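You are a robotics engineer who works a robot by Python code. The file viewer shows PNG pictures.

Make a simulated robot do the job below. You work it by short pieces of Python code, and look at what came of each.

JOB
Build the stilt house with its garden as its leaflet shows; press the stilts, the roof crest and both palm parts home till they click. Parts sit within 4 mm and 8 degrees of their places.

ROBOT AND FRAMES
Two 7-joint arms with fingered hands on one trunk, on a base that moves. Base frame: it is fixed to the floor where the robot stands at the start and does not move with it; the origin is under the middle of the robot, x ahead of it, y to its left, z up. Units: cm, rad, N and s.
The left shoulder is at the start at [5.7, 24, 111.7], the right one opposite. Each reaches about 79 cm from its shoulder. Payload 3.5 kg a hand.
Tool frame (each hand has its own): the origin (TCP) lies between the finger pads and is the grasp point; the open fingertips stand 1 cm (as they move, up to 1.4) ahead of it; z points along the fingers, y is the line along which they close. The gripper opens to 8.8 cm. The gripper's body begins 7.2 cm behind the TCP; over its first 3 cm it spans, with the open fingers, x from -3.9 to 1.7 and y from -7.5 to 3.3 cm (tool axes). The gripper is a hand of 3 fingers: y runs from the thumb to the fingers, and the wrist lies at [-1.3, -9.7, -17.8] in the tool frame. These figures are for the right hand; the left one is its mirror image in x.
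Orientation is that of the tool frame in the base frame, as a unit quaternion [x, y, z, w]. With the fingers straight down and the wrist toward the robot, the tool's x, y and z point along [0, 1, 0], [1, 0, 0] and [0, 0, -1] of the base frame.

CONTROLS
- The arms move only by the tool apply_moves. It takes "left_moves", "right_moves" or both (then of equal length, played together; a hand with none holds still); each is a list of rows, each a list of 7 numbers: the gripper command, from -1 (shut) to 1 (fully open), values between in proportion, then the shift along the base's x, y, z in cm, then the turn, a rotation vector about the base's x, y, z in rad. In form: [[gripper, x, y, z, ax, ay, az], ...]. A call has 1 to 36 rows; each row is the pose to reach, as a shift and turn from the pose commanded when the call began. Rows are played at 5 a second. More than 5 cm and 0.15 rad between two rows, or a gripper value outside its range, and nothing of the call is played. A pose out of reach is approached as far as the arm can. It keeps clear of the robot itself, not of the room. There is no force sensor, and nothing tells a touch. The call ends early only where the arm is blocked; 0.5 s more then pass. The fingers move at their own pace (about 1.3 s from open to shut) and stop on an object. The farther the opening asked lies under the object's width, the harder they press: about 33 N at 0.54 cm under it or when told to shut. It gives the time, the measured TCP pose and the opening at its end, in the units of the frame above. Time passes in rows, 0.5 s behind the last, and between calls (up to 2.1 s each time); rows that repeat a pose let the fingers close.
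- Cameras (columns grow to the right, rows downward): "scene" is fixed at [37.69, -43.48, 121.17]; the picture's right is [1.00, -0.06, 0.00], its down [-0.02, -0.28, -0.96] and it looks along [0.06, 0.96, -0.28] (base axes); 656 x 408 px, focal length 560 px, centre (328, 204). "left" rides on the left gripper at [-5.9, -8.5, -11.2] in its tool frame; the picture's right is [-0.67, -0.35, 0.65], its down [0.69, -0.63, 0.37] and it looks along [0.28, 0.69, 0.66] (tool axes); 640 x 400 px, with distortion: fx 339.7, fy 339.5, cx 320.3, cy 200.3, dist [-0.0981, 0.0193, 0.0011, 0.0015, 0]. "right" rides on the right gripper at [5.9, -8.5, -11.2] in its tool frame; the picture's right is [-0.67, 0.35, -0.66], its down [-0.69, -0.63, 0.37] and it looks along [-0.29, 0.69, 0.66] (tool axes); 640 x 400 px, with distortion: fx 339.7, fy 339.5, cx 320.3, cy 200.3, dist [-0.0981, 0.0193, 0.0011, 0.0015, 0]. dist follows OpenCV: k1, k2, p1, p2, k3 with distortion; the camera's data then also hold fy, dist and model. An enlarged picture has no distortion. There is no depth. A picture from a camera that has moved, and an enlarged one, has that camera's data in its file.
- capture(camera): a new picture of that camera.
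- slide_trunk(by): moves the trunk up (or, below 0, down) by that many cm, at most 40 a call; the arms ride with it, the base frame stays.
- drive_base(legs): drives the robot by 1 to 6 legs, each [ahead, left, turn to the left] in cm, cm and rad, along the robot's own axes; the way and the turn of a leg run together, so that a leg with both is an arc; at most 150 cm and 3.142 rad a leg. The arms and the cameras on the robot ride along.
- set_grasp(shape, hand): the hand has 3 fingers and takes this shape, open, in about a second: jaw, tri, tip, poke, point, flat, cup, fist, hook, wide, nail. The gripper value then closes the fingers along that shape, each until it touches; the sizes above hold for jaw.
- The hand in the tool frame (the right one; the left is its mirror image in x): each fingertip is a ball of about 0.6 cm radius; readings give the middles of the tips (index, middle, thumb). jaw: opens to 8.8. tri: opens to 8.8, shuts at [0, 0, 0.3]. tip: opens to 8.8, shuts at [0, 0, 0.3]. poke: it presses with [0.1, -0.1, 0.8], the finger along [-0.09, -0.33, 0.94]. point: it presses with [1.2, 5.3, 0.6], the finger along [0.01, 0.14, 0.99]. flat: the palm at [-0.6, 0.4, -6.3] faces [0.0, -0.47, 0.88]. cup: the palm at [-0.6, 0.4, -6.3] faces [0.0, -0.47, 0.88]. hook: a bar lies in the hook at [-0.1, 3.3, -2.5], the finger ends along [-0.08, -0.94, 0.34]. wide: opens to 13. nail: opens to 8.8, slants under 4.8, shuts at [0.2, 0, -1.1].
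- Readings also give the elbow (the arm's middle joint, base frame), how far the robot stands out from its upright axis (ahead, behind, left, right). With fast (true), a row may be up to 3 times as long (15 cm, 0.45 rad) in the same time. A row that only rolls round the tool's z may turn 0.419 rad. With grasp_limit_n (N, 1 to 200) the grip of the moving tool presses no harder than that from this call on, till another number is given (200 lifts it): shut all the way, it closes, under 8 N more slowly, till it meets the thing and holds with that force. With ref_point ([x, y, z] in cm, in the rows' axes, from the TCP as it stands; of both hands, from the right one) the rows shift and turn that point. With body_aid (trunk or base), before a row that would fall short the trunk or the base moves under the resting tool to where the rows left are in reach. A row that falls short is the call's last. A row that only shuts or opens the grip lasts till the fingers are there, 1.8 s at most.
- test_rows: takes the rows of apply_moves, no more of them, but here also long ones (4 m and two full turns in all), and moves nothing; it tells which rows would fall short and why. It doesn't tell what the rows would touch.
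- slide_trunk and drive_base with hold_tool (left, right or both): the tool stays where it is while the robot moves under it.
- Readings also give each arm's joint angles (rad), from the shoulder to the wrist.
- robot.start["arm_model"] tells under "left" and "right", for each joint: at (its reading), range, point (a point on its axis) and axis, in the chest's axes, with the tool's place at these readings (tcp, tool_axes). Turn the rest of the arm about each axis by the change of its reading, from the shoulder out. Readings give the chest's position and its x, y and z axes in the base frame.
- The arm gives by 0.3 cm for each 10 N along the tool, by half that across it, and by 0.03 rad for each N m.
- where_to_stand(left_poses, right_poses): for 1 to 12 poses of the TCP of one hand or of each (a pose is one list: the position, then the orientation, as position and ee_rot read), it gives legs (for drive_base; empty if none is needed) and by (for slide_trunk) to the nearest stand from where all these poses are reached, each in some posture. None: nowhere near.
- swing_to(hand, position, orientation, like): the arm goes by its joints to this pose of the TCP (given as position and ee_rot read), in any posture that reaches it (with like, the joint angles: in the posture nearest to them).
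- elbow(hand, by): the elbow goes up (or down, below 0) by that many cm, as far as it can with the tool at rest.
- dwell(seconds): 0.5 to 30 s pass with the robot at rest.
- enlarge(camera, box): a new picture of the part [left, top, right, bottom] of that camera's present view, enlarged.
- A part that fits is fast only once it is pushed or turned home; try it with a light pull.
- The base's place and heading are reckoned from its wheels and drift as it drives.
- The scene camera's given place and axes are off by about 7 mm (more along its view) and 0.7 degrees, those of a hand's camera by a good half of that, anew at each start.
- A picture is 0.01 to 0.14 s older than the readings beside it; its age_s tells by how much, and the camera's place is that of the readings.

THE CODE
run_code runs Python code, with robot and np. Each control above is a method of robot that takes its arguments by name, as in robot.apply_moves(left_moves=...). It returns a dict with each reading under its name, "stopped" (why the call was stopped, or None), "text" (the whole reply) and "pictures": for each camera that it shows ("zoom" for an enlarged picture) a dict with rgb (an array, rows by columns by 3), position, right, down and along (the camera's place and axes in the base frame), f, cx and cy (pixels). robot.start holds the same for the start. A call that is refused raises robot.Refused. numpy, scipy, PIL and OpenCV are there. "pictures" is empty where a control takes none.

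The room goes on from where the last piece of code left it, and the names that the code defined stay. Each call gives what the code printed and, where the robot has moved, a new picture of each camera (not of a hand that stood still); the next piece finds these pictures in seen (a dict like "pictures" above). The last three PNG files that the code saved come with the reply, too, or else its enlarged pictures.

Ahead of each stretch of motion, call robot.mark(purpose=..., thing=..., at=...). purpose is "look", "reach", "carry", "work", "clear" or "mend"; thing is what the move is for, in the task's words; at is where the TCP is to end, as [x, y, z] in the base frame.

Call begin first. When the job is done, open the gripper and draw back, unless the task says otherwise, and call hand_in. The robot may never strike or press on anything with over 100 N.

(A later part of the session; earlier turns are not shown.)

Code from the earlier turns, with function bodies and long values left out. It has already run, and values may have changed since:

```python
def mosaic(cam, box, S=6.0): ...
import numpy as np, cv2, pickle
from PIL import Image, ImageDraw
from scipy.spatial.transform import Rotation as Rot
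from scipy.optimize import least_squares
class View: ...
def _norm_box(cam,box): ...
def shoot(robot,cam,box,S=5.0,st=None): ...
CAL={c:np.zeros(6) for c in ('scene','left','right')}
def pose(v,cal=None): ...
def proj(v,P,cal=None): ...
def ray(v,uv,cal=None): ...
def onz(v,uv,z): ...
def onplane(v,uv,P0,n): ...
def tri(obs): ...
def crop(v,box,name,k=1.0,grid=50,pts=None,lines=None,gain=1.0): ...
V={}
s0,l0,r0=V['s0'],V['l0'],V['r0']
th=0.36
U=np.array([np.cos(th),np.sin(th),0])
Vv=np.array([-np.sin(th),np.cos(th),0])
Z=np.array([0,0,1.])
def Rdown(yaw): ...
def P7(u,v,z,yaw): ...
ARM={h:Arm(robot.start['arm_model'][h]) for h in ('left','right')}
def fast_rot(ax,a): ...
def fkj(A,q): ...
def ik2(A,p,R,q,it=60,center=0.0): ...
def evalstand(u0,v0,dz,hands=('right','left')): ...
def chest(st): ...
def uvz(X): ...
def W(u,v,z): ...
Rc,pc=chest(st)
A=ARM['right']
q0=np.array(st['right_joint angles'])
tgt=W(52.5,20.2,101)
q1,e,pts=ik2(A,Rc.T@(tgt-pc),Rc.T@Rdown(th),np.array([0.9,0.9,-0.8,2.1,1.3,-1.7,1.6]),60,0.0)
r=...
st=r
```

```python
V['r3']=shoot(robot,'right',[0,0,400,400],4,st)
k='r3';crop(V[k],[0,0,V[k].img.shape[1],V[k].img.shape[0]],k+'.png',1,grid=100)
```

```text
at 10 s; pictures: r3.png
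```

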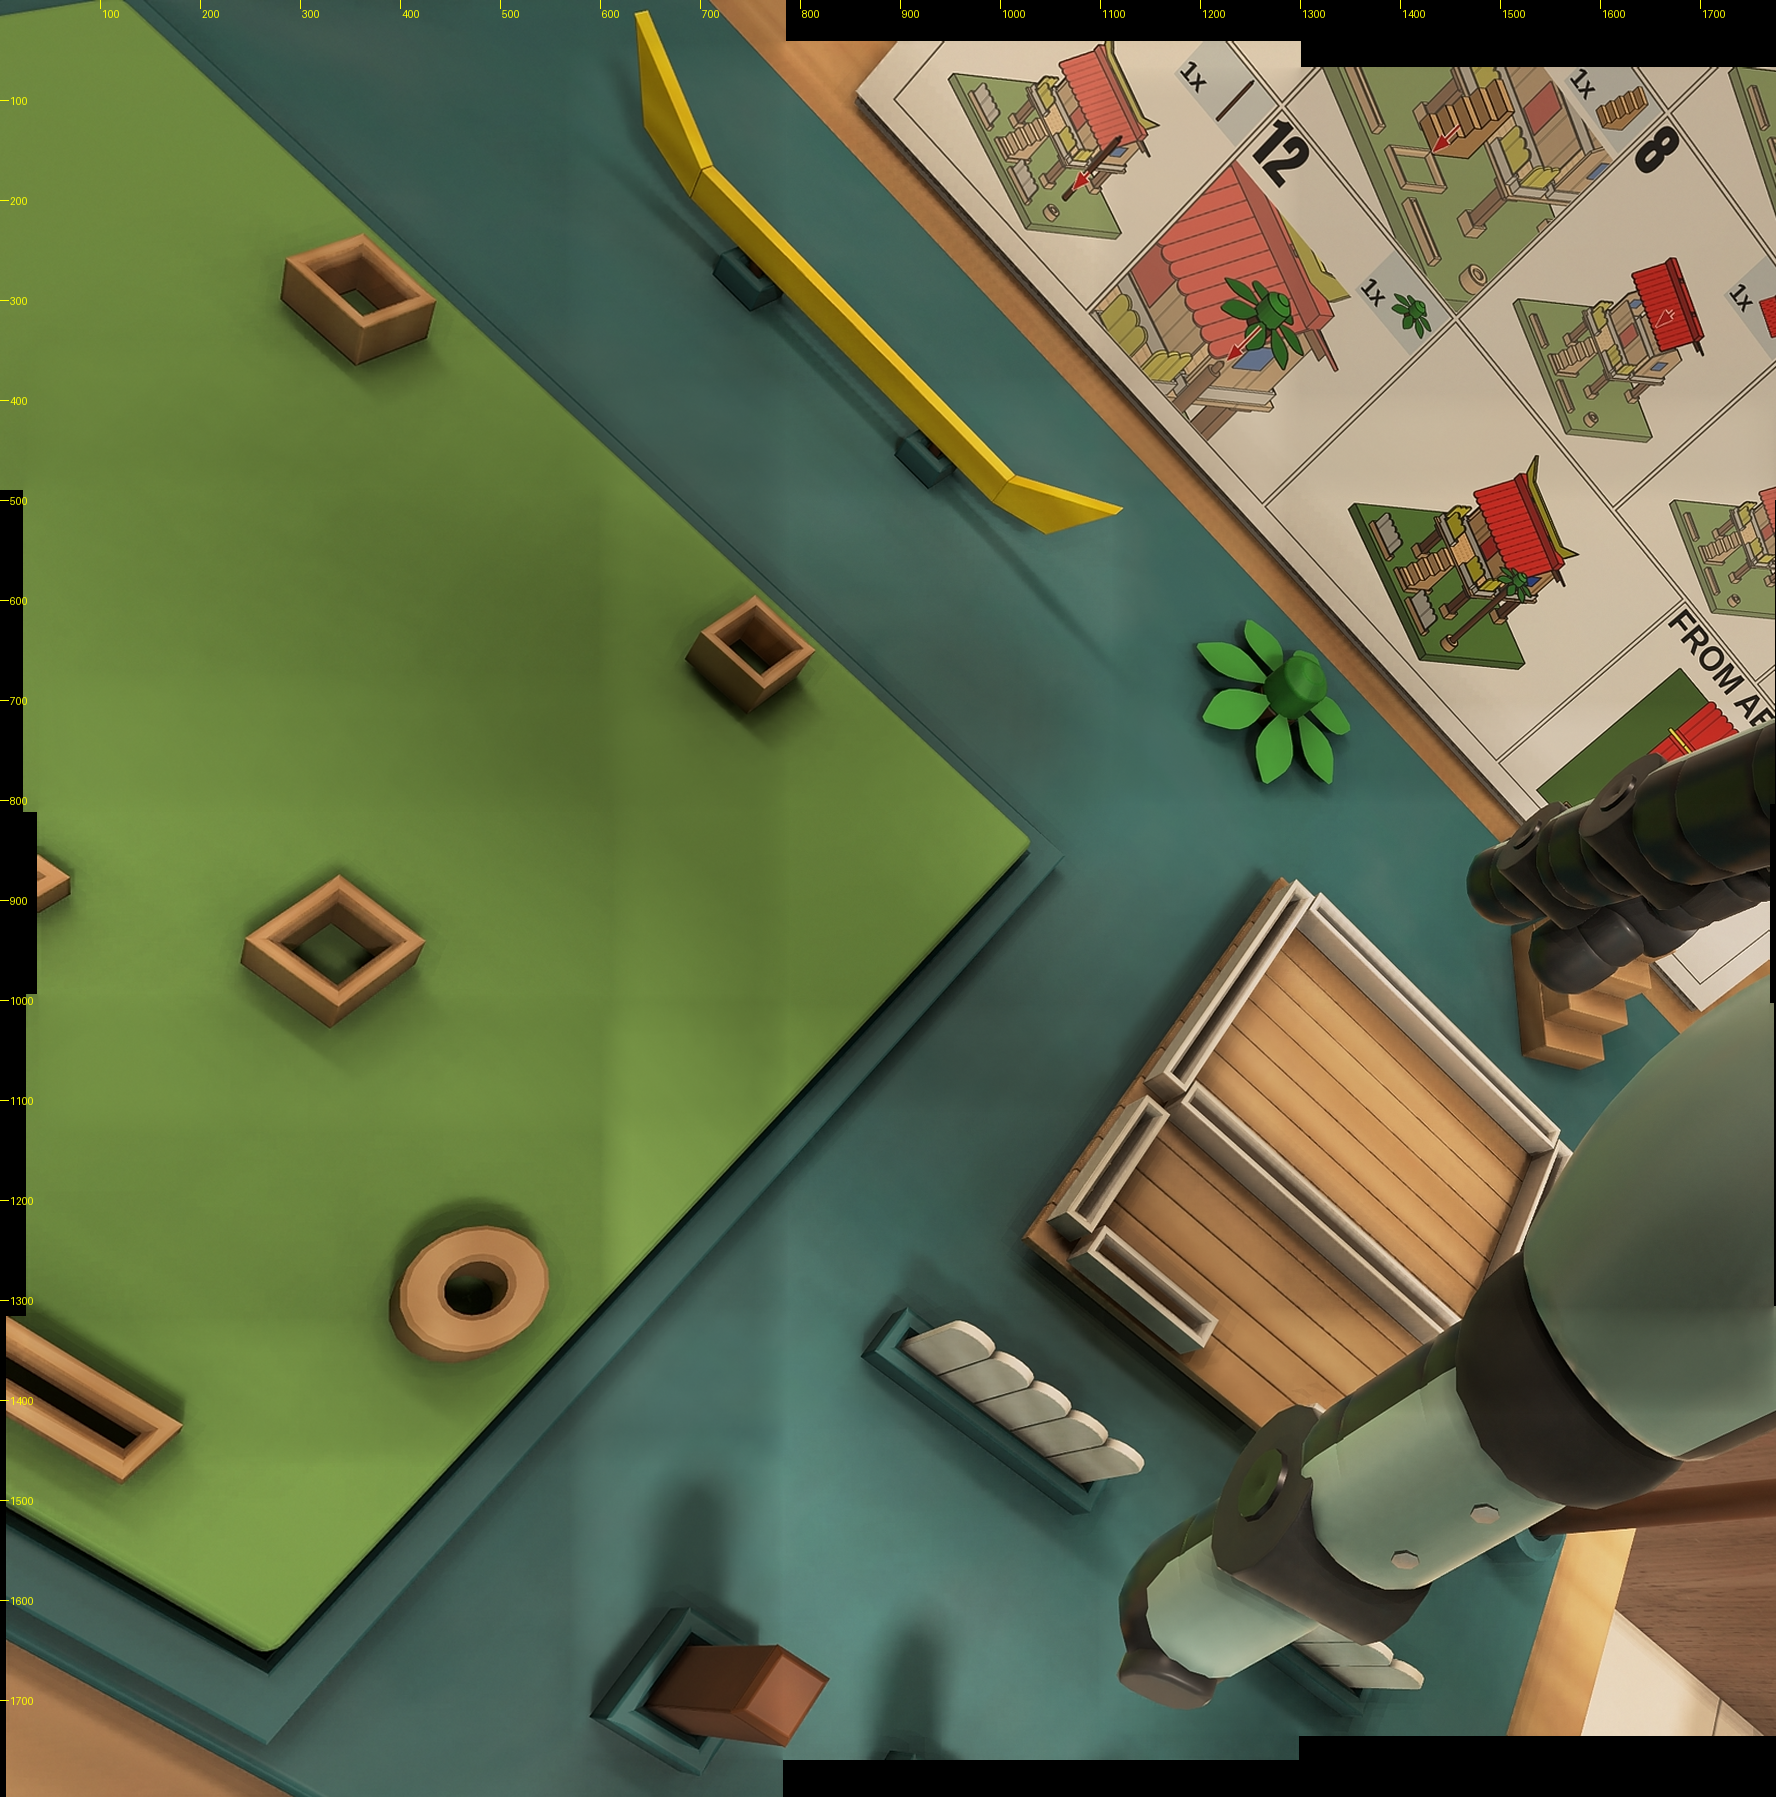

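```python
PT={}
def add(view,**kw):
    for n,d in kw.items():
        for c,uv in d.items(): PT.setdefault(n+'.'+c,[]).append((view,uv))
add('r3',sFL=dict(FL=(364,234),FR=(436,301),NR=(365,326),NL=(287,258)),sFR=dict(FL=(755,596),FR=(815,650),NR=(764,687),NL=(702,632)),
 sNR=dict(FL=(339,875),FR=(425,940),NR=(338,1006),NL=(246,940)),fR=dict(FR=(182,1426),NR=(122,1481)),sf=dict(FR=(70,877)),
 deck=dict(FL=(1283,878),NL=(1024,1236)),crest=dict(L=(641,13),R=(1119,511)),leaf=dict(a=(894,99),b=(1265,506)),
 st1=dict(FL=(778,1645),FR=(828,1679),NR=(787,1745),NL=(736,1711)))
add('r2',sFL=dict(FL=(716,876),FR=(753,906),NR=(718,939),NL=(680,908)),sFR=dict(FL=(930,1047),FR=(963,1075),NR=(936,1110),NL=(903,1082)),
 sNL=dict(FL=(471,1113),FR=(517,1146),NR=(472,1192),NL=(424,1158)),sNR=dict(FL=(734,1298),FR=(775,1328),NR=(739,1376),NL=(697,1345)),
 sf=dict(FL=(516,1260),FR=(614,1326),NR=(472,1497),NL=(361,1428)),fL=dict(FL=(120,1272),FR=(318,1393),NR=(290,1425),NL=(86,1301)),fR=dict(FL=(522,1520),NL=(496,1548)),
 crest=dict(L=(856,665),R=(1145,921)),leaf=dict(a=(994,593),b=(1243,828)),deck=dict(FL=(1250,1137),NL=(1090,1431)),
 ridge=dict(FL=(339,217),NL=(309,235),FR=(707,510),NR=(685,531)),mat=dict(FL=(349,75)),rh=dict(NL=(269,674),NR=(376,756)))
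add('s0',sFL=dict(NL=(770,395),FL=(816,388),FR=(834,400),NR=(786,407)),sFR=dict(NL=(895,485),FL=(947,478),FR=(967,493),NR=(914,501)),
 sNL=dict(NL=(482,432),FL=(534,426),FR=(547,441),NR=(493,447)),sNR=dict(NL=(588,531),FL=(645,524),FR=(660,541),NR=(602,549)),
 sf=dict(NL=(345,511),FL=(505,490),FR=(541,526),NR=(372,549)),fL=dict(NL=(260,437),FL=(282,435),FR=(334,491),NR=(308,494)),fR=dict(NL=(371,563),FL=(397,560),FR=(460,629),NR=(431,633)),
 deck=dict(NL=(948,726),NR=(1187,926)),crest=dict(L=(1026,299),R=(1258,433)),leaf=dict(a=(1287,381),b=(1557,526)),
 ridge=dict(NL=(736,142),FL=(761,139),FR=(937,216),NR=(909,221)),trunk=dict(t=(1396,400)),mat=dict(FR=(2103,903),NR=(762,1235),NL=(28,290)))
add('l0',sFR=dict(FR=(631,1152),NR=(668,1189),NL=(641,1229),FL=(602,1193)),sNR=dict(FR=(901,1381),NR=(954,1423),NL=(922,1482),FL=(867,1437)),
 fR=dict(FR=(1262,1493),NR=(1300,1523)),deck=dict(NR=(1270,551),NL=(1042,932),FL=(701,760)),crest=dict(R=(457,947)),
 st1=dict(FR=(1393,1077),NR=(1437,1098),NL=(1415,1137),FL=(1370,1114)),trunk=dict(t=(1095,124)),mat=dict(FR=(770,300)))
add('r0',deck=dict(NR=(126,495)),trunk=dict(t=(408,140)),mat=dict(FR=(697,203),NR=(78,1060)))
add('l2',ridge=dict(FR=(544,422),NR=(571,434),NL=(261,741),FL=(238,731)),crest=dict(L=(747,263)),leaf=dict(a=(565,219)),mat=dict(FL=(34,794),NL=(802,1580)),rh=dict(NR=(885,677),NL=(769,762)))
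PT={k:o for k,o in PT.items() if len(o)>1}
for k in ('l0','r0','l1'):
    V[k].pre=True; V[k].R00=V[k].R0.copy(); V[k].p00=V[k].p0.copy()
def setodo(o):
    Rz=fast_rot(Z,o[2])
    for k in ('l0','r0','l1'):
        V[k].R0=Rz@V[k].R00; V[k].p0=Rz@V[k].p00+[o[0],o[1],0]
names=list(PT); X0=np.array([tri([(V[v],uv) for v,uv in PT[n]])[0] for n in names])
hv=['l0','r0','r2','l2','r3']
def unpack(x):
    CAL['scene']=x[0:6];CAL['left']=x[6:12];CAL['right']=x[12:18];setodo(x[18:21])
    for i,k in enumerate(hv): V[k].d=x[21+6*i:27+6*i]
    return x[21+6*len(hv):].reshape(-1,3)
sig=np.r_[[0.02]*3,[1.5]*3,[0.006]*3,[0.35]*3,[0.006]*3,[0.35]*3,1.5,1.5,0.02,([0.001]*3+[0.03]*3)*len(hv)]
byv={}
for i,n in enumerate(names):
    for v,uv in PT[n]: byv.setdefault(v,[]).append((i,uv))
def res(x):
    X=unpack(x);r=[x[:len(sig)]/sig]
    for v,o in byv.items():
        r.append(((proj(V[v],X[[i for i,_ in o]])-np.array([u for _,u in o]))/1.5).ravel())
    return np.concatenate(r)
sol=least_squares(res,np.r_[np.zeros(len(sig)),X0.ravel()],loss='soft_l1',x_scale='jac')
X=unpack(sol.x)
np.set_printoptions(precision=3)
print(CAL,sol.x[18:21]);print(sol.x[21:len(sig)].reshape(-1,6))
for v,o in byv.items():
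    e=np.linalg.norm(proj(V[v],X[[i for i,_ in o]])-np.array([u for _,u in o]),axis=1);print(v,e.mean().round(2),e.max().round(1),names[o[e.argmax()][0]])
np.set_printoptions(precision=2)
for n,x in zip(names,X): print(n,uvz(x),end='; ')
```

```text
{'scene': array([-0.004, -0.006, -0.012, -0.147,  0.355,  0.119]), 'left': array([ 0.005, -0.003, -0.006,  0.202, -0.305,  0.221]), 'right': array([ 0.007, -0.003, -0.003, -0.098, -0.094, -0.791])} [ 0.678 -0.439  0.004]
[[ 0.    -0.    -0.    -0.001 -0.004  0.008]
 [-0.    -0.     0.    -0.002  0.005 -0.005]
 [ 0.     0.001  0.001  0.006 -0.014  0.01 ]
 [-0.     0.     0.     0.003  0.002 -0.006]
 [-0.    -0.    -0.002 -0.004  0.007 -0.007]]
r3 1.14 3.4 deck.NL
r2 0.98 4.4 ridge.NR
s0 1.35 5.7 sNR.NR
l0 2.07 5.4 st1.NR
l2 1.22 2.4 ridge.NL
r0 0.9 1.1 trunk.t
sFL.FL [63.08 42.51 85.58]; sFL.FR [63.03 40.86 85.66]; sFL.NR [61.45 40.88 85.63]; sFL.NL [61.48 42.54 85.53]; sFR.FL [63.17 32.91 85.6 ]; sFR.FR [63.08 31.29 85.69]; sFR.NR [61.43 31.33 85.69]; sFR.NL [61.49 32.9  85.64]; sNR.FL [53.16 32.88 85.57]; sNR.FR [53.14 31.24 85.62]; sNR.NR [51.52 31.22 85.62]; sNR.NL [51.52 32.84 85.58]; fR.FR [45.99 27.99 85.24]; fR.NR [45.15 27.98 85.26]; sf.FR [50.87 35.1  85.05]; deck.FL [69.39 19.25 84.34]; deck.NL [56.55 19.2  84.19]; crest.L [71.95 44.51 87.1 ]; crest.R [72.11 29.4  87.07]; leaf.a [81.66 42.99 83.42]; leaf.b [81.7  27.03 83.46]; st1.FL [47.23 19.79 88.46]; st1.FR [47.19 18.9  88.67]; st1.NR [46.23 19.   89.11]; st1.NL [46.27 19.85 88.89]; sNL.FL [53.11 42.44 85.54]; sNL.FR [53.08 40.84 85.57]; sNL.NR [51.46 40.83 85.6 ]; sNL.NL [51.5  42.44 85.56]; sf.FL [50.85 38.54 85.01]; sf.NR [45.78 35.07 85.07]; sf.NL [45.81 38.53 85.05]; fL.FL [45.87 45.59 85.18]; fL.FR [45.93 39.98 85.18]; fL.NR [45.09 39.93 85.21]; fL.NL [45.08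 45.6  85.2 ]; fR.FL [45.94 33.62 85.23]; fR.NL [45.17 33.69 85.22]; ridge.FL [71.03 65.85 87.82]; ridge.NL [69.87 65.67 87.86]; ridge.FR [72.03 51.91 88.08]; ridge.NR [70.93 51.88 88.02]; mat.FL [78.64 72.74 83.14]; rh.NL [59.95 56.19 83.71]; rh.NR [59.96 52.42 83.6 ]; deck.NR [56.62  6.75 84.31]; trunk.t [59.18  3.44 97.89]; mat.FR [79.04  1.16 83.17]; mat.NR [43.43  0.8  82.93]; mat.NL [42.99 72.59 82.77];
at 10 s; pictures: none, as the robot has not moved
```

```python
src3=r'''
from scipy.ndimage import map_coordinates, gaussian_filter1d
TH=0.36
MU=np.array([[np.cos(TH),-np.sin(TH),0],[np.sin(TH),np.cos(TH),0],[0,0,1.]])  # uvz -> base
class Poly:
    def __init__(s,verts,faces,use=True,smooth=(),occ=True):
        s.v=np.array(verts,float);s.faces=faces;s.use=use;s.smooth=set(smooth);s.occ=occ
_EC={}
def edges_of(p):
    key=tuple(map(tuple,p.faces))
    if key not in _EC:
        E={}
        for fi,f in enumerate(p.faces):
            for a,b in zip(f,list(f[1:])+[f[0]]): E.setdefault((min(a,b),max(a,b)),[]).append(fi)
        _EC[key]=E
    return _EC[key]
def prism(poly,axis,lo,hi,smooth=False,**k):
    poly=np.asarray(poly,float);n=len(poly)
    v=np.vstack([np.insert(poly,axis,lo,axis=1),np.insert(poly,axis,hi,axis=1)])
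    f=[list(range(n)),list(range(n,2*n))]+[[i,(i+1)%n,(i+1)%n+n,i+n] for i in range(n)]
    return Poly(v,f,smooth=[(i,i+n) for i in range(n)] if smooth else (),**k)
def box(u0,u1,v0,v1,z0,z1,**k): return prism([[u0,v0],[u1,v0],[u1,v1],[u0,v1]],2,z0,z1,**k)
def cbox(u,v,a,b,z0,z1,**k): return box(u-a/2,u+a/2,v-b/2,v+b/2,z0,z1,**k)
def cyl(u,v,r,z0,z1,n=24,**k):
    a=np.arange(n)*2*np.pi/n; return prism(np.c_[u+r*np.cos(a),v+r*np.sin(a)],2,z0,z1,smooth=True,**k)
G={}; BODY={}
PN=('u','v','z','rx','ry','yaw')
def body(name,geom,pose_,parent=None):
    BODY[name]=dict(geom=geom,parent=parent)
    for a,b in zip(PN,list(pose_)+[0]*(6-len(pose_))): G[name+'.'+a]=float(b)
def bpose(name):
    R=Rot.from_rotvec([G[name+'.rx'],G[name+'.ry'],0]).as_matrix()@Rot.from_rotvec([0,0,G[name+'.yaw']]).as_matrix()
    p=np.array([G[name+'.u'],G[name+'.v'],G[name+'.z']])
    par=BODY[name]['parent']
    if par:
        R0,p0=bpose(par); return R0@R,p0+R0@p
    return R,p
def setpose(name,R,p):
    z=R[:,2];ax=np.cross([0,0,1.],z);s=np.linalg.norm(ax);rv=ax/s*np.arctan2(s,z[2]) if s>1e-12 else np.zeros(3)
    Ry=Rot.from_rotvec(rv).as_matrix().T@R
    for a,b in zip(PN,[p[0],p[1],p[2],rv[0],rv[1],np.arctan2(Ry[1,0],Ry[0,0])]): G[name+'.'+a]=float(b)
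def bworld(name):
    R,p=bpose(name);ps=BODY[name]['geom']()
    return ps,[(q.v@R.T+p)@MU.T for q in ps]
def planes(q,w):
    c=w.mean(0);N=[];D=[]
    for f in q.faces:
        P=w[f];m=P.mean(0);n=np.cross(P-m,np.roll(P,-1,0)-m).sum(0);n/=np.linalg.norm(n)+1e-12
        if n@(m-c)<0:n=-n
        N.append(n);D.append(n@m)
    return np.array(N),np.array(D)
def hidden(C,X,occ,eps=0.015):
    hid=np.zeros(len(X),bool);d=X-C
    for N,D in occ:
        num=(D-eps-N@C)[None,:];den=d@N.T
        with np.errstate(divide='ignore',invalid='ignore'): t=num/den
        t0=np.where(den<0,t,0).max(1).clip(0,None);t1=np.where(den>0,t,1).min(1).clip(None,1)
        hid|=t0<t1
    return hid
def samples(v,names,occn,step=10):
    Rv,C=pose(v);occ=[]
    for n in occn:
        ps,ws=bworld(n)
        occ+=[planes(q,w) for q,w in zip(ps,ws) if q.occ]
    occ+=getattr(v,'occ',[])
    out=[]
    for n in names:
        ps,ws=bworld(n);off=0;I=[];J=[];T=[]
        for q,w in zip(ps,ws):
            if q.use:
                N,D=planes(q,w);fr=N@C-D>0
                if (((w-C)@Rv)[:,2]>1).all():
                  uv=proj(v,w)
                  for (a,b),fs in edges_of(q).items():
                    if q.use is not True and (a,b) not in q.use: continue
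                    k=fr[fs].sum()
                    if k==0 or ((a,b) in q.smooth and k==2): continue
                    L=np.linalg.norm(uv[a]-uv[b]);m=int(min(L/step,40))
                    if m==0 and L>3: m=1
                    for t in (np.arange(m)+0.5)/max(m,1): I.append(off+a);J.append(off+b);T.append(t)
            off+=len(w)
        if not I: continue
        w=np.vstack(ws);I=np.array(I);J=np.array(J);T=np.array(T)[:,None]
        X=w[I]*(1-T)+w[J]*T;uv=proj(v,X);tg=proj(v,w[J])-proj(v,w[I]);tg/=np.linalg.norm(tg,axis=1)[:,None]
        H,Wd=v.img.shape[:2]
        ok=(uv[:,0]>12)&(uv[:,1]>12)&(uv[:,0]<Wd-12)&(uv[:,1]<H-12)
        ok&=~hidden(C,X,occ)
        if hasattr(v,'mask'): ok[ok]&=~v.mask[uv[ok,1].astype(int),uv[ok,0].astype(int)]
        if ok.any(): out.append(dict(v=v,n=n,I=I[ok],J=J[ok],T=T[ok],uv=uv[ok],tg=tg[ok]))
    return out
def search(s,rad,thr=1.2):
    v=s['v']
    if not hasattr(v,'fimg'): v.fimg=np.sqrt(v.img.astype(np.float32)+4)*12
    nr=np.c_[-s['tg'][:,1],s['tg'][:,0]];R=int(np.ceil(rad))+4;ds=np.arange(-R,R+0.01,0.5)
    P=s['uv'][:,None,None,:]+ds[None,:,None,None]*nr[:,None,None,:]+np.array([-3,-1.5,0,1.5,3])[None,None,:,None]*s['tg'][:,None,None,:]
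    pr=np.stack([map_coordinates(v.fimg[...,c],[P[...,1],P[...,0]],order=1,mode='nearest').mean(2) for c in range(3)],-1)
    g=np.linalg.norm(gaussian_filter1d(pr,2.2,axis=1,order=1),axis=-1)*2
    pk=np.zeros_like(g,bool);pk[:,1:-1]=(g[:,1:-1]>=g[:,:-2])&(g[:,1:-1]>g[:,2:])
    sc=np.where(pk&(np.abs(ds)<=rad)[None]&(g>thr),g**0.7*np.exp(-0.5*(ds/(rad*0.7))**2)[None],0)
    k=sc.argmax(1).clip(1,len(ds)-2);ar=np.arange(len(k));ok=sc.max(1)>0
    a,b,c=g[ar,k-1],g[ar,k],g[ar,k+1];d=ds[k]+0.5*np.clip(0.5*(a-c)/np.minimum(a-2*b+c,-1e-6),-1,1)
    s['nr']=nr;s['m']=s['uv']+nr*d[:,None];s['w']=ok*np.clip(b/5,0.2,1);s['d']=d
def getp(k):
    if k in G: return G[k]
    a,b,i=k.split(':');i=int(i)
    if a=='cal': return CAL[b][i]
    if a=='odo': return ODO[i]
    if getattr(V[b],'d',None) is None: V[b].d=np.zeros(6)
    return V[b].d[i]
def setp(k,x):
    if k in G: G[k]=float(x);return
    a,b,i=k.split(':');i=int(i)
    if a=='cal': CAL[b][i]=x
    elif a=='odo': ODO[i]=x;setodo(ODO)
    else: V[b].d[i]=x
def fit(vn,free,rads=(8,5,3),step=10,extra=None,verbose=True,sigpx=1.5):
    # vn: {view:(bodies,occluders)}; free: {param:(mean or None,sigma)}
    keys=list(free);mu=np.array([getp(k) if free[k][0] is None else free[k][0] for k in keys]);sg=np.array([free[k][1] for k in keys])
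    for rad in rads:
        SS=[]
        for k,(ns,oc) in vn.items():
            for s in samples(V[k],ns,oc,step): search(s,rad);s['k']=k;SS.append(s)
        bn=set(s['n'] for s in SS)
        def rr(x):
            for k,a in zip(keys,x): setp(k,a)
            Wv={n:np.vstack(bworld(n)[1]) for n in bn}
            return np.concatenate([((proj(s['v'],Wv[s['n']][s['I']]*(1-s['T'])+Wv[s['n']][s['J']]*s['T'])-s['m'])*s['nr']).sum(1) for s in SS])
        w0=np.concatenate([s['w'] for s in SS]);x=np.array([getp(k) for k in keys])
        r0=rr(x);h=np.minimum(sg*0.01,1e-3);J=np.stack([(rr(x+h[i]*np.eye(len(x))[i])-r0)/h[i] for i in range(len(x))],1)
        if extra:
            rr(x);e0=extra();Je=[]
            for i in range(len(x)):
                for k,a in zip(keys,x+h[i]*np.eye(len(x))[i]): setp(k,a)
                Je.append((extra()-e0)/h[i])
            Je=np.array(Je).T
        dx=np.zeros(len(x))
        for it in range(15):
            r=r0+J@dx;c=max(rad*0.35,0.9);w=w0/(1+(r/c)**2)/sigpx**2
            Hh=(J*w[:,None]).T@J+np.diag(1/sg**2);g=J.T@(w*r0)+(x-mu)/sg**2
            if extra: Hh=Hh+Je.T@Je;g=g+Je.T@e0
            dx=-np.linalg.solve(Hh,g)
        r=rr(x+dx)
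    sd=np.sqrt(np.diag(np.linalg.inv(Hh)));o=0;stt={}
    for s in SS:
        n=len(s['w']);s['r']=r[o:o+n];o+=n;stt.setdefault(s['k'],[]).append(np.where(s['w']>0,np.abs(s['r']),9))
    if verbose: print(' '.join(f"{k}:n{len(np.concatenate(a))} in{(np.concatenate(a)<1.5).mean():.2f}" for k,a in stt.items()))
    return dict(zip(keys,sd))
def overlay(v,names,occn,box=None,k=1.0,gain=1.3,pad=30,step=5,size=None):
    ss=samples(v,names,occn,step)
    uv=np.vstack([s['uv'] for s in ss]) if ss else np.zeros((0,2))
    if box is None:
        if not ss: return Image.new('RGB',(10,10))
        box=[uv[:,0].min()-pad,uv[:,1].min()-pad,uv[:,0].max()+pad,uv[:,1].max()+pad]
    l,t,r,b=[int(round(a)) for a in box]
    if size: k=min(size/(r-l),size/(b-t),3)
    im=crop(v,[l,t,r,b],None,k,grid=100,gain=gain);d=ImageDraw.Draw(im)
    for x,y in uv:
        X=(x-l+0.5)*k-0.5;Y=(y-t+0.5)*k-0.5;d.rectangle([X-0.1,Y-0.1,X+0.9,Y+0.9],fill=(255,0,255))
    return im
def sheet(ims,name,maxw=1500):
    x=y=h=0;pos=[];Wm=0
    for im in ims:
        if x+im.width>maxw and x>0: x=0;y+=h+4;h=0
        pos.append((x,y));x+=im.width+4;h=max(h,im.height);Wm=max(Wm,x)
    o=Image.new('RGB',(Wm,y+h))
    for im,p in zip(ims,pos): o.paste(im,p)
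    o.save(name)
def fr(name,sig,which=PN): return {name+'.'+a:(None,s) for a,s in zip(PN,sig) if s and a in which}
def frv(k,sr=0.001,sp=0.03): return {f'view:{k}:{i}':(0,sr if i<3 else sp) for i in range(6)}
def frc(c,sr,sp): return {f'cal:{c}:{i}':(0,sr if i<3 else sp) for i in range(6)}
def show(n): return n+' '+' '.join(f"{G[n+'.'+a]:.3f}" for a in PN)
'''
open('lib.py','a').write(src3); exec(src3)
ODO=sol.x[18:21].copy()
for c in CAL: CAL[c]=CAL[c].copy()
for k in hv: V[k].d=V[k].d.copy()
# base plate frame: origin at centre of the four sockets, on the plate's top
G.update(dict(sw=1.62,sh=1.2,su=5.0,sv=4.8,fu=-11.8,fv=6.0,fa=0.82,fb=5.65,fh=0.8,tu=-9.0,ta=5.05,tb=3.46,thh=0.6,pu=-8.1,pv=-9.7,pr=0.95,ph=1.5))
def g_base():
    g=G;o=[cbox(a*g['su'],b*g['sv'],g['sw'],g['sw'],0,g['sh']) for a in(-1,1) for b in(-1,1)]
    o+=[cbox(g['fu'],b*g['fv'],g['fa'],g['fb'],0,g['fh']) for b in(-1,1)]
    o+=[cbox(g['tu'],0,g['ta'],g['tb'],0,g['thh'],occ=False),cyl(g['pu'],g['pv'],g['pr'],0,g['ph'])]
    return o
body('base',g_base,[57.3,36.86,84.4,0,0,0.0])
G.update(dict(stw=1.15,sth=5.8,hw=2.1,hh=1.3))
def g_stilt():
    w=G['stw'];return [cbox(0,0,w,w,0,G['sth']-0.15)]
def g_hold(): return [cbox(0,0,G['hw'],G['hw'],0,G['hh'])]
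for i,v_ in enumerate([19.5,14.5,9.5,4.5]):
    body(f'st{i+1}',g_stilt,[46.7,v_,83.0]);body(f'h{i+1}',g_hold,[46.7,v_,83.0])
al=['base']+[f'st{i}' for i in (1,2,3,4)]+[f'h{i}' for i in (1,2,3,4)]
sheet([overlay(V['s0'],al,al,size=1000),overlay(V['l0'],al,al,size=1000)],'a.png',2100)
```

```text
at 10 s; pictures: a.png
```

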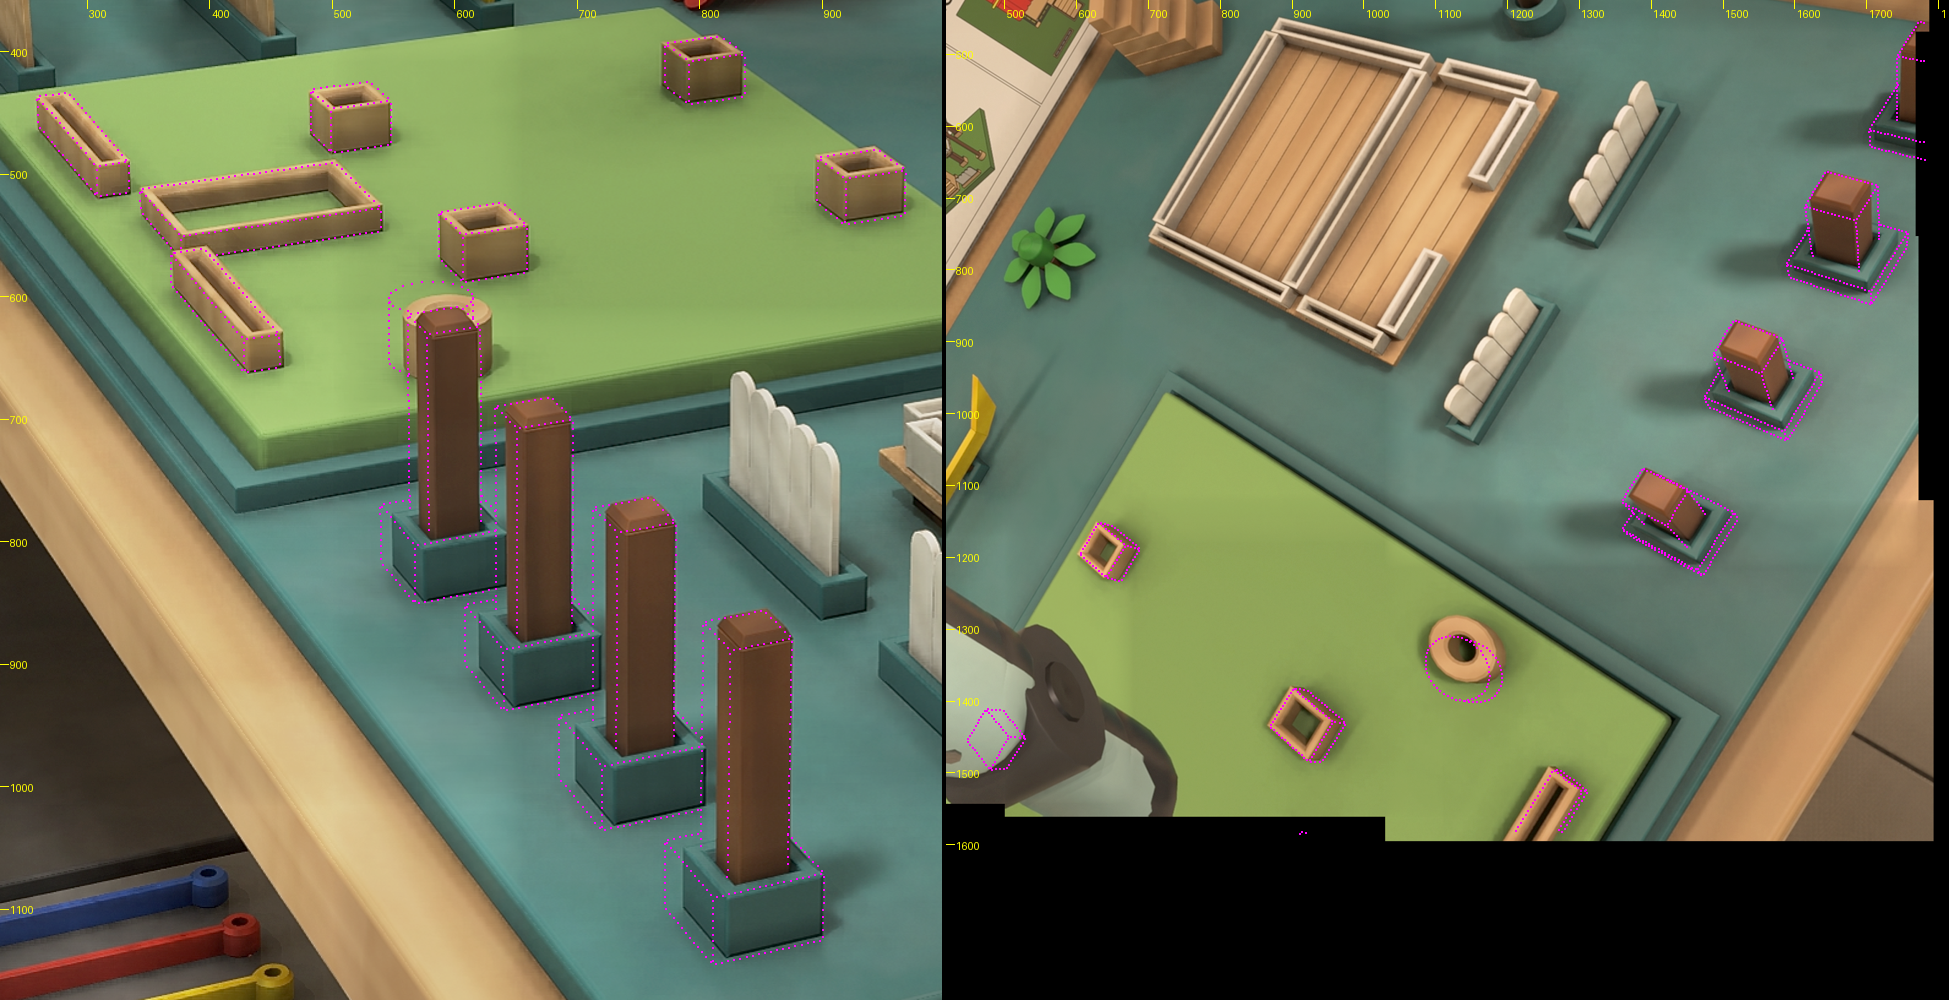

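```python
def oz(k,z,*uvs): return np.array([uvz(onz(V[k],uv,z))[:2] for uv in uvs]).round(2).tolist()
def t2(*o): 
    X,e=tri([(V[k],uv) for k,uv in o]); return uvz(X).round(2).tolist(),round(max(e),2)
print(t2(('s0',(1204,882)),('l0',(1242,536)),('r0',(131,450))), t2(('s0',(1617,795)),('l0',(882,449))))
for n,c in dict(gR=[(882,449),(1093,498),(1084,514),(872,465)],back=[(865,468),(881,472),(722,737),(706,730)],mid=[(1065,519),(1086,524),(908,826),(888,817)],gL=[(710,737),(897,828),(888,845),(702,752)],
 rR=[(1115,506),(1242,536),(1231,556),(1106,524)],fR=[(1211,561),(1236,567),(1169,680),(1146,671)],fL=[(1087,771),(1109,780),(1044,892),(1021,879)],rL=[(917,837),(1028,892),(1016,910),(906,855)]).items():
    print(n,oz('l0',85.45,*c))
print('fence holders',oz('s0',83.0,(803,782),(900,863),(937,853),(946,915),(1062,1018),(1102,1008)))
print('wall holders',oz('s0',83.0,(109,285),(180,364),(198,361),(187,372),(254,428),(273,425),(284,262),(368,339),(375,348),(450,405),(470,402)))
print('l2 wall holders',oz('l2',83.8,(500,1212),(531,1241),(858,1013),(705,1415),(739,1447),(868,957),(903,981)))
print('l2 rail holders',oz('l2',83.7,(345,1051),(372,1074),(465,1005),(468,956),(495,977),(596,902),(599,855),(627,873),(735,795),(738,746),(769,763),(885,677)))
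print('back wall top',t2(('s0',(292,149)),('l2',(502,1192))),t2(('s0',(364,211)),('l2',(824,964))))
print('door wall top',t2(('s0',(114,167)),('l2',(724,1410))))
print('gable2 peak',t2(('s0',(408,169)),('r2',(35,732))),'shoulder',t2(('s0',(442,262)),('r2',(192,868))))
print('crown',t2(('s0',(1466,537)),('l0',(535,768)),('r2',(1268,985))))
print('stairs',t2(('s0',(1787,843)),('r0',(470,172))),t2(('s0',(1680,820)),('r0',(364,150)),('l0',(802,499))),t2(('s0',(1743,560)),('l0',(633,452))),t2(('s0',(1847,585)),('l0',(640,388))),t2(('s0',(1859,573)),('l0',(622,393))))
print('palm socket',t2(('s0',(594,612)),('l0',(1138,1328)),('r3',(475,1291))))
print('trunk holder',t2(('s0',(1364,955)),('l0',(1232,420)),('r0',(340,497))))
ims=[crop(s0,[80,120,680,440],None,2,gain=1.4),crop(s0,[1640,520,1900,870],None,2,gain=1.3),crop(l0,[590,360,830,550],None,2.5,gain=1.3)]
sheet(ims,'a.png',1250)
```

```text
([57.14, 6.95, 85.29], 0.1) ([68.87, 7.03, 85.33], 0.03)
gR [[68.81, 7.07], [61.3, 6.99], [61.28, 7.54], [68.82, 7.71]]
back [[69.01, 7.87], [68.36, 7.87], [68.33, 18.32], [69.05, 18.34]]
mid [[61.72, 7.84], [61.06, 7.82], [60.92, 18.27], [61.62, 18.29]]
gL [[68.76, 18.5], [61.18, 18.47], [61.15, 19.05], [68.72, 19.08]]
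rR [[60.57, 7.07], [56.96, 7.03], [56.94, 7.66], [60.52, 7.67]]
fR [[57.33, 7.95], [56.67, 7.93], [56.62, 11.52], [57.28, 11.48]]
fL [[57.24, 14.71], [56.6, 14.71], [56.52, 18.26], [57.24, 18.22]]
rL [[60.49, 18.45], [56.89, 18.46], [56.91, 19.05], [60.5, 19.07]]
fence holders [[52.7, 19.85], [53.04, 14.63], [54.13, 14.77], [52.88, 11.7], [53.11, 6.19], [54.17, 6.24]]
wall holders [[45.89, 71.34], [46.07, 60.59], [46.76, 60.69], [46.08, 59.59], [46.72, 52.74], [47.4, 52.8], [53.02, 71.93], [53.2, 60.94], [53.12, 59.8], [53.66, 52.57], [54.4, 52.63]]
l2 wall holders [[54.01, 71.37], [52.86, 71.33], [52.89, 60.65], [46.92, 71.36], [45.94, 71.32], [53.91, 59.28], [52.9, 59.28]]
l2 rail holders [[60.97, 71.21], [59.78, 71.12], [59.73, 67.46], [60.96, 66.22], [59.86, 66.18], [59.81, 62.44], [60.95, 61.24], [59.94, 61.19], [59.83, 57.51], [60.98, 56.25], [59.98, 56.2], [59.91, 52.46]]
back wall top ([53.27, 70.94, 87.87], 0.03) ([53.24, 61.02, 87.9], 0.04)
door wall top ([46.25, 70.95, 87.8], 0.03)
gable2 peak ([53.28, 55.99, 90.68], 0.09) shoulder ([53.28, 51.86, 88.43], 0.04)
crown ([74.91, 22.53, 85.56], 0.16)
stairs ([73.81, 6.46, 83.36], 0.01) ([72.34, 8.79, 83.21], 0.05) ([75.36, 10.89, 89.13], 0.01) ([76.74, 8.5, 89.12], 0.03) ([77.4, 8.87, 89.19], 0.0)
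palm socket ([49.34, 26.54, 85.77], 0.03)
trunk holder ([59.24, 3.37, 84.69], 0.05)
at 10 s; pictures: a.png
```

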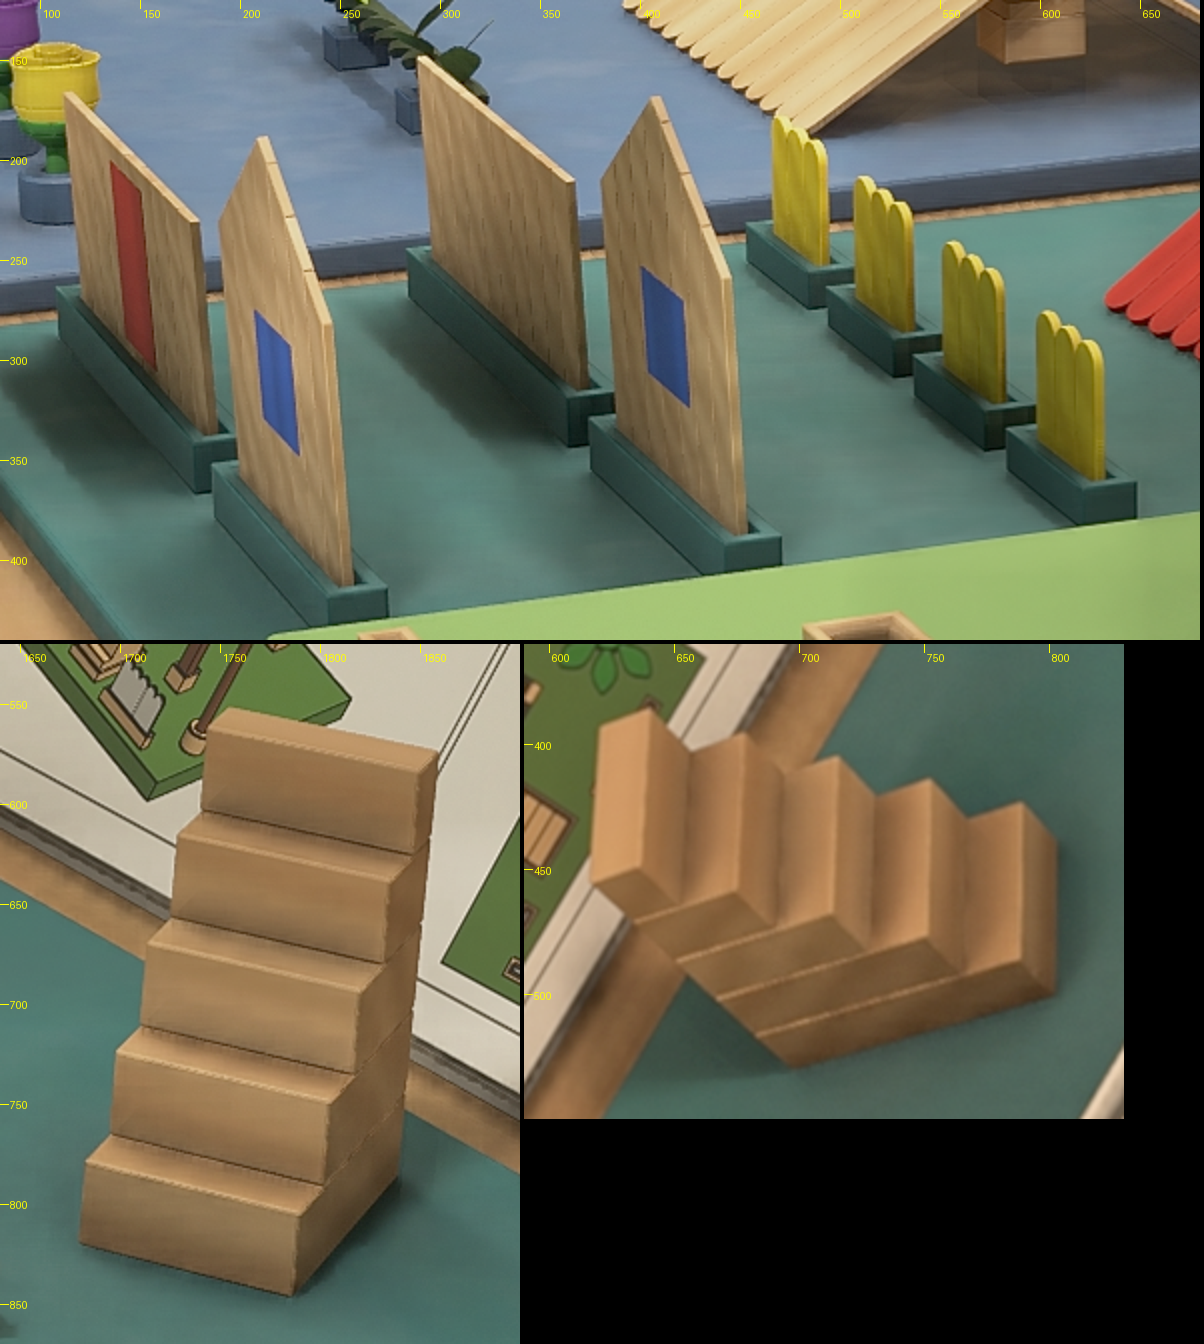

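```python
BODY.clear()
body('kit',lambda:[],[0,0,83.05])
G.update(pu=-7.95,pv=-10.3,ph=1.4,stw=1.0,sth=5.9,hw=1.85,hh=1.2)
body('base',g_base,[57.3,36.86,1.33],'kit')
def g_stilt():
    w=G['stw'];return [cbox(0,0,w,w,0.2,G['sth']-0.2)]
for i,v_ in enumerate([19.45,14.45,9.45,4.45]):
    body(f'st{i+1}',g_stilt,[46.85,v_,0],'kit');body(f'h{i+1}',g_hold,[46.85,v_,0],'kit')
G.update(dict(da=12.84,db=12.46,dt=0.3,ch=1.0,cw=0.66,cbu=5.72,cmu=-1.64,cl=10.46,cgv=5.72,cgu=2.04,cgl=7.55,csu=-4.25,crl=3.58,cfu=-6.02,cfv=3.38,dsu=-0.7,dsh=0.8,dsw=1.8))
def g_deck():
    g=G;h=g['ch'];w=g['cw']
    o=[cbox(0,0,g['da'],g['db'],-g['dt'],0),cbox(g['cbu'],0,w,g['cl'],0,h),cbox(g['cmu'],0,w,g['cl'],0,h)]
    for s in(-1,1): o+=[cbox(g['cgu'],s*g['cgv'],g['cgl'],w,0,h),cbox(g['csu'],s*g['cgv'],g['crl'],w,0,h),cbox(g['cfu'],s*g['cfv'],w,g['crl'],0,h)]
    return o
body('deck',g_deck,[62.98,13.0,1.2,0,0,0],'kit')
G.update(dict(pt=0.2,wl=10.0,wh=4.85,gl=7.0,gs=5.4,gp=7.65,gf=1.0,rl=3.0,rh=3.3,fl=5.0,fh2=3.7,phw=1.1,phh=0.8,phe=0.75))
def g_wall(): t=G['pt'];return [cbox(0,0,t,G['wl'],0,G['wh'])]
def g_gable():
    g=G;t=g['pt'];a=g['gl']/2;f=g['gf']/2
    return [prism([[-a,0],[a,0],[a,g['gs']],[f,g['gp']],[-f,g['gp']],[-a,g['gs']]],0,-t/2,t/2)]
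def planks(n,L,h):
    t=G['pt'];w=L/n;o=[]
    for i in range(n):
        c=(i-(n-1)/2)*w;a=np.linspace(0,np.pi,7)
        o.append(prism([[c-w/2,0],[c+w/2,0]]+[[c+w/2*np.cos(x),h-w/2+w/2*np.sin(x)] for x in a],0,-t/2,t/2,smooth=True))
    return o
def g_rail(): return planks(3,G['rl'],G['rh'])
def g_fence(): return planks(5,G['fl'],G['fh2'])
def mkh(Lk): return lambda:[cbox(0,0,G['phw'],G[Lk]+G['phe'],0,G['phh'])]
for n,gf,Lk,u_,v_ in [('wD',g_wall,'wl',46.42,66.0),('wB',g_wall,'wl',53.42,66.0),('g1',g_gable,'gl',46.45,55.4),('g2',g_gable,'gl',53.42,55.4),
   ('ra1',g_rail,'rl',60.4,69.3),('ra2',g_rail,'rl',60.4,64.3),('ra3',g_rail,'rl',60.4,59.33),('ra4',g_rail,'rl',60.43,54.33),('fe1',g_fence,'fl',53.6,17.3),('fe2',g_fence,'fl',53.65,8.9)]:
    body(n,gf,[u_,v_,0],'kit');body('h'+n,mkh(Lk),[u_,v_,0],'kit')
G.update(dict(sa=4.4,sb=2.8,sz=6.0))
def g_stairs():
    a=G['sa'];return [box(-a/2+i*a/5,a/2,-G['sb']/2,G['sb']/2,i*G['sz']/5,(i+1)*G['sz']/5) for i in range(5)]
body('stairs',g_stairs,[74.9,8.8,0,0,0,0.55],'kit')
G.update(dict(rw=1.15,rL=13.9,rz=5.0,rb=1.0))
def g_roof():
    g=G;return [cbox(0,0,g['rw'],g['rL'],-g['rb'],0),prism([[-5.3,-4.8],[5.3,-4.8],[0,-0.85]],1,-g['rL']/2,g['rL']/2,use=False)]
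body('roof',g_roof,[70.96,58.85,4.95,0,0,0.075],'kit')
G.update(dict(ct=0.4,cL=5.0,cH=0.8,cx1=6.7,cx2=7.55,cz2=2.9))
def g_crest():
    g=G;t=g['ct'];o=[cbox(0,0,t,2*g['cL'],0,g['cH'])]
    for s in(-1,1): o.append(prism([[s*g['cL'],0],[s*g['cx1'],0.4],[s*g['cx2'],g['cz2']],[s*g['cL'],g['cH']]],0,-t/2,t/2,use=False))
    return o
body('crest',g_crest,[72.03,36.95,1.1,0,0,0.01],'kit')
G.update(dict(tr=0.4,tL=14.0))
body('trunk',lambda:[cyl(0,0,G['tr'],0,G['tL'])],[59.24,3.37,0],'kit')
body('htr',lambda:[cyl(0,0,0.95,0,1.5)],[59.24,3.37,0],'kit')
ALL=[n for n in BODY if n!='kit']
sheet([overlay(s0,ALL,ALL,size=2000,gain=1.2)],'a.png',2100)
```

```text
at 10 s; pictures: none, as the robot has not moved
```

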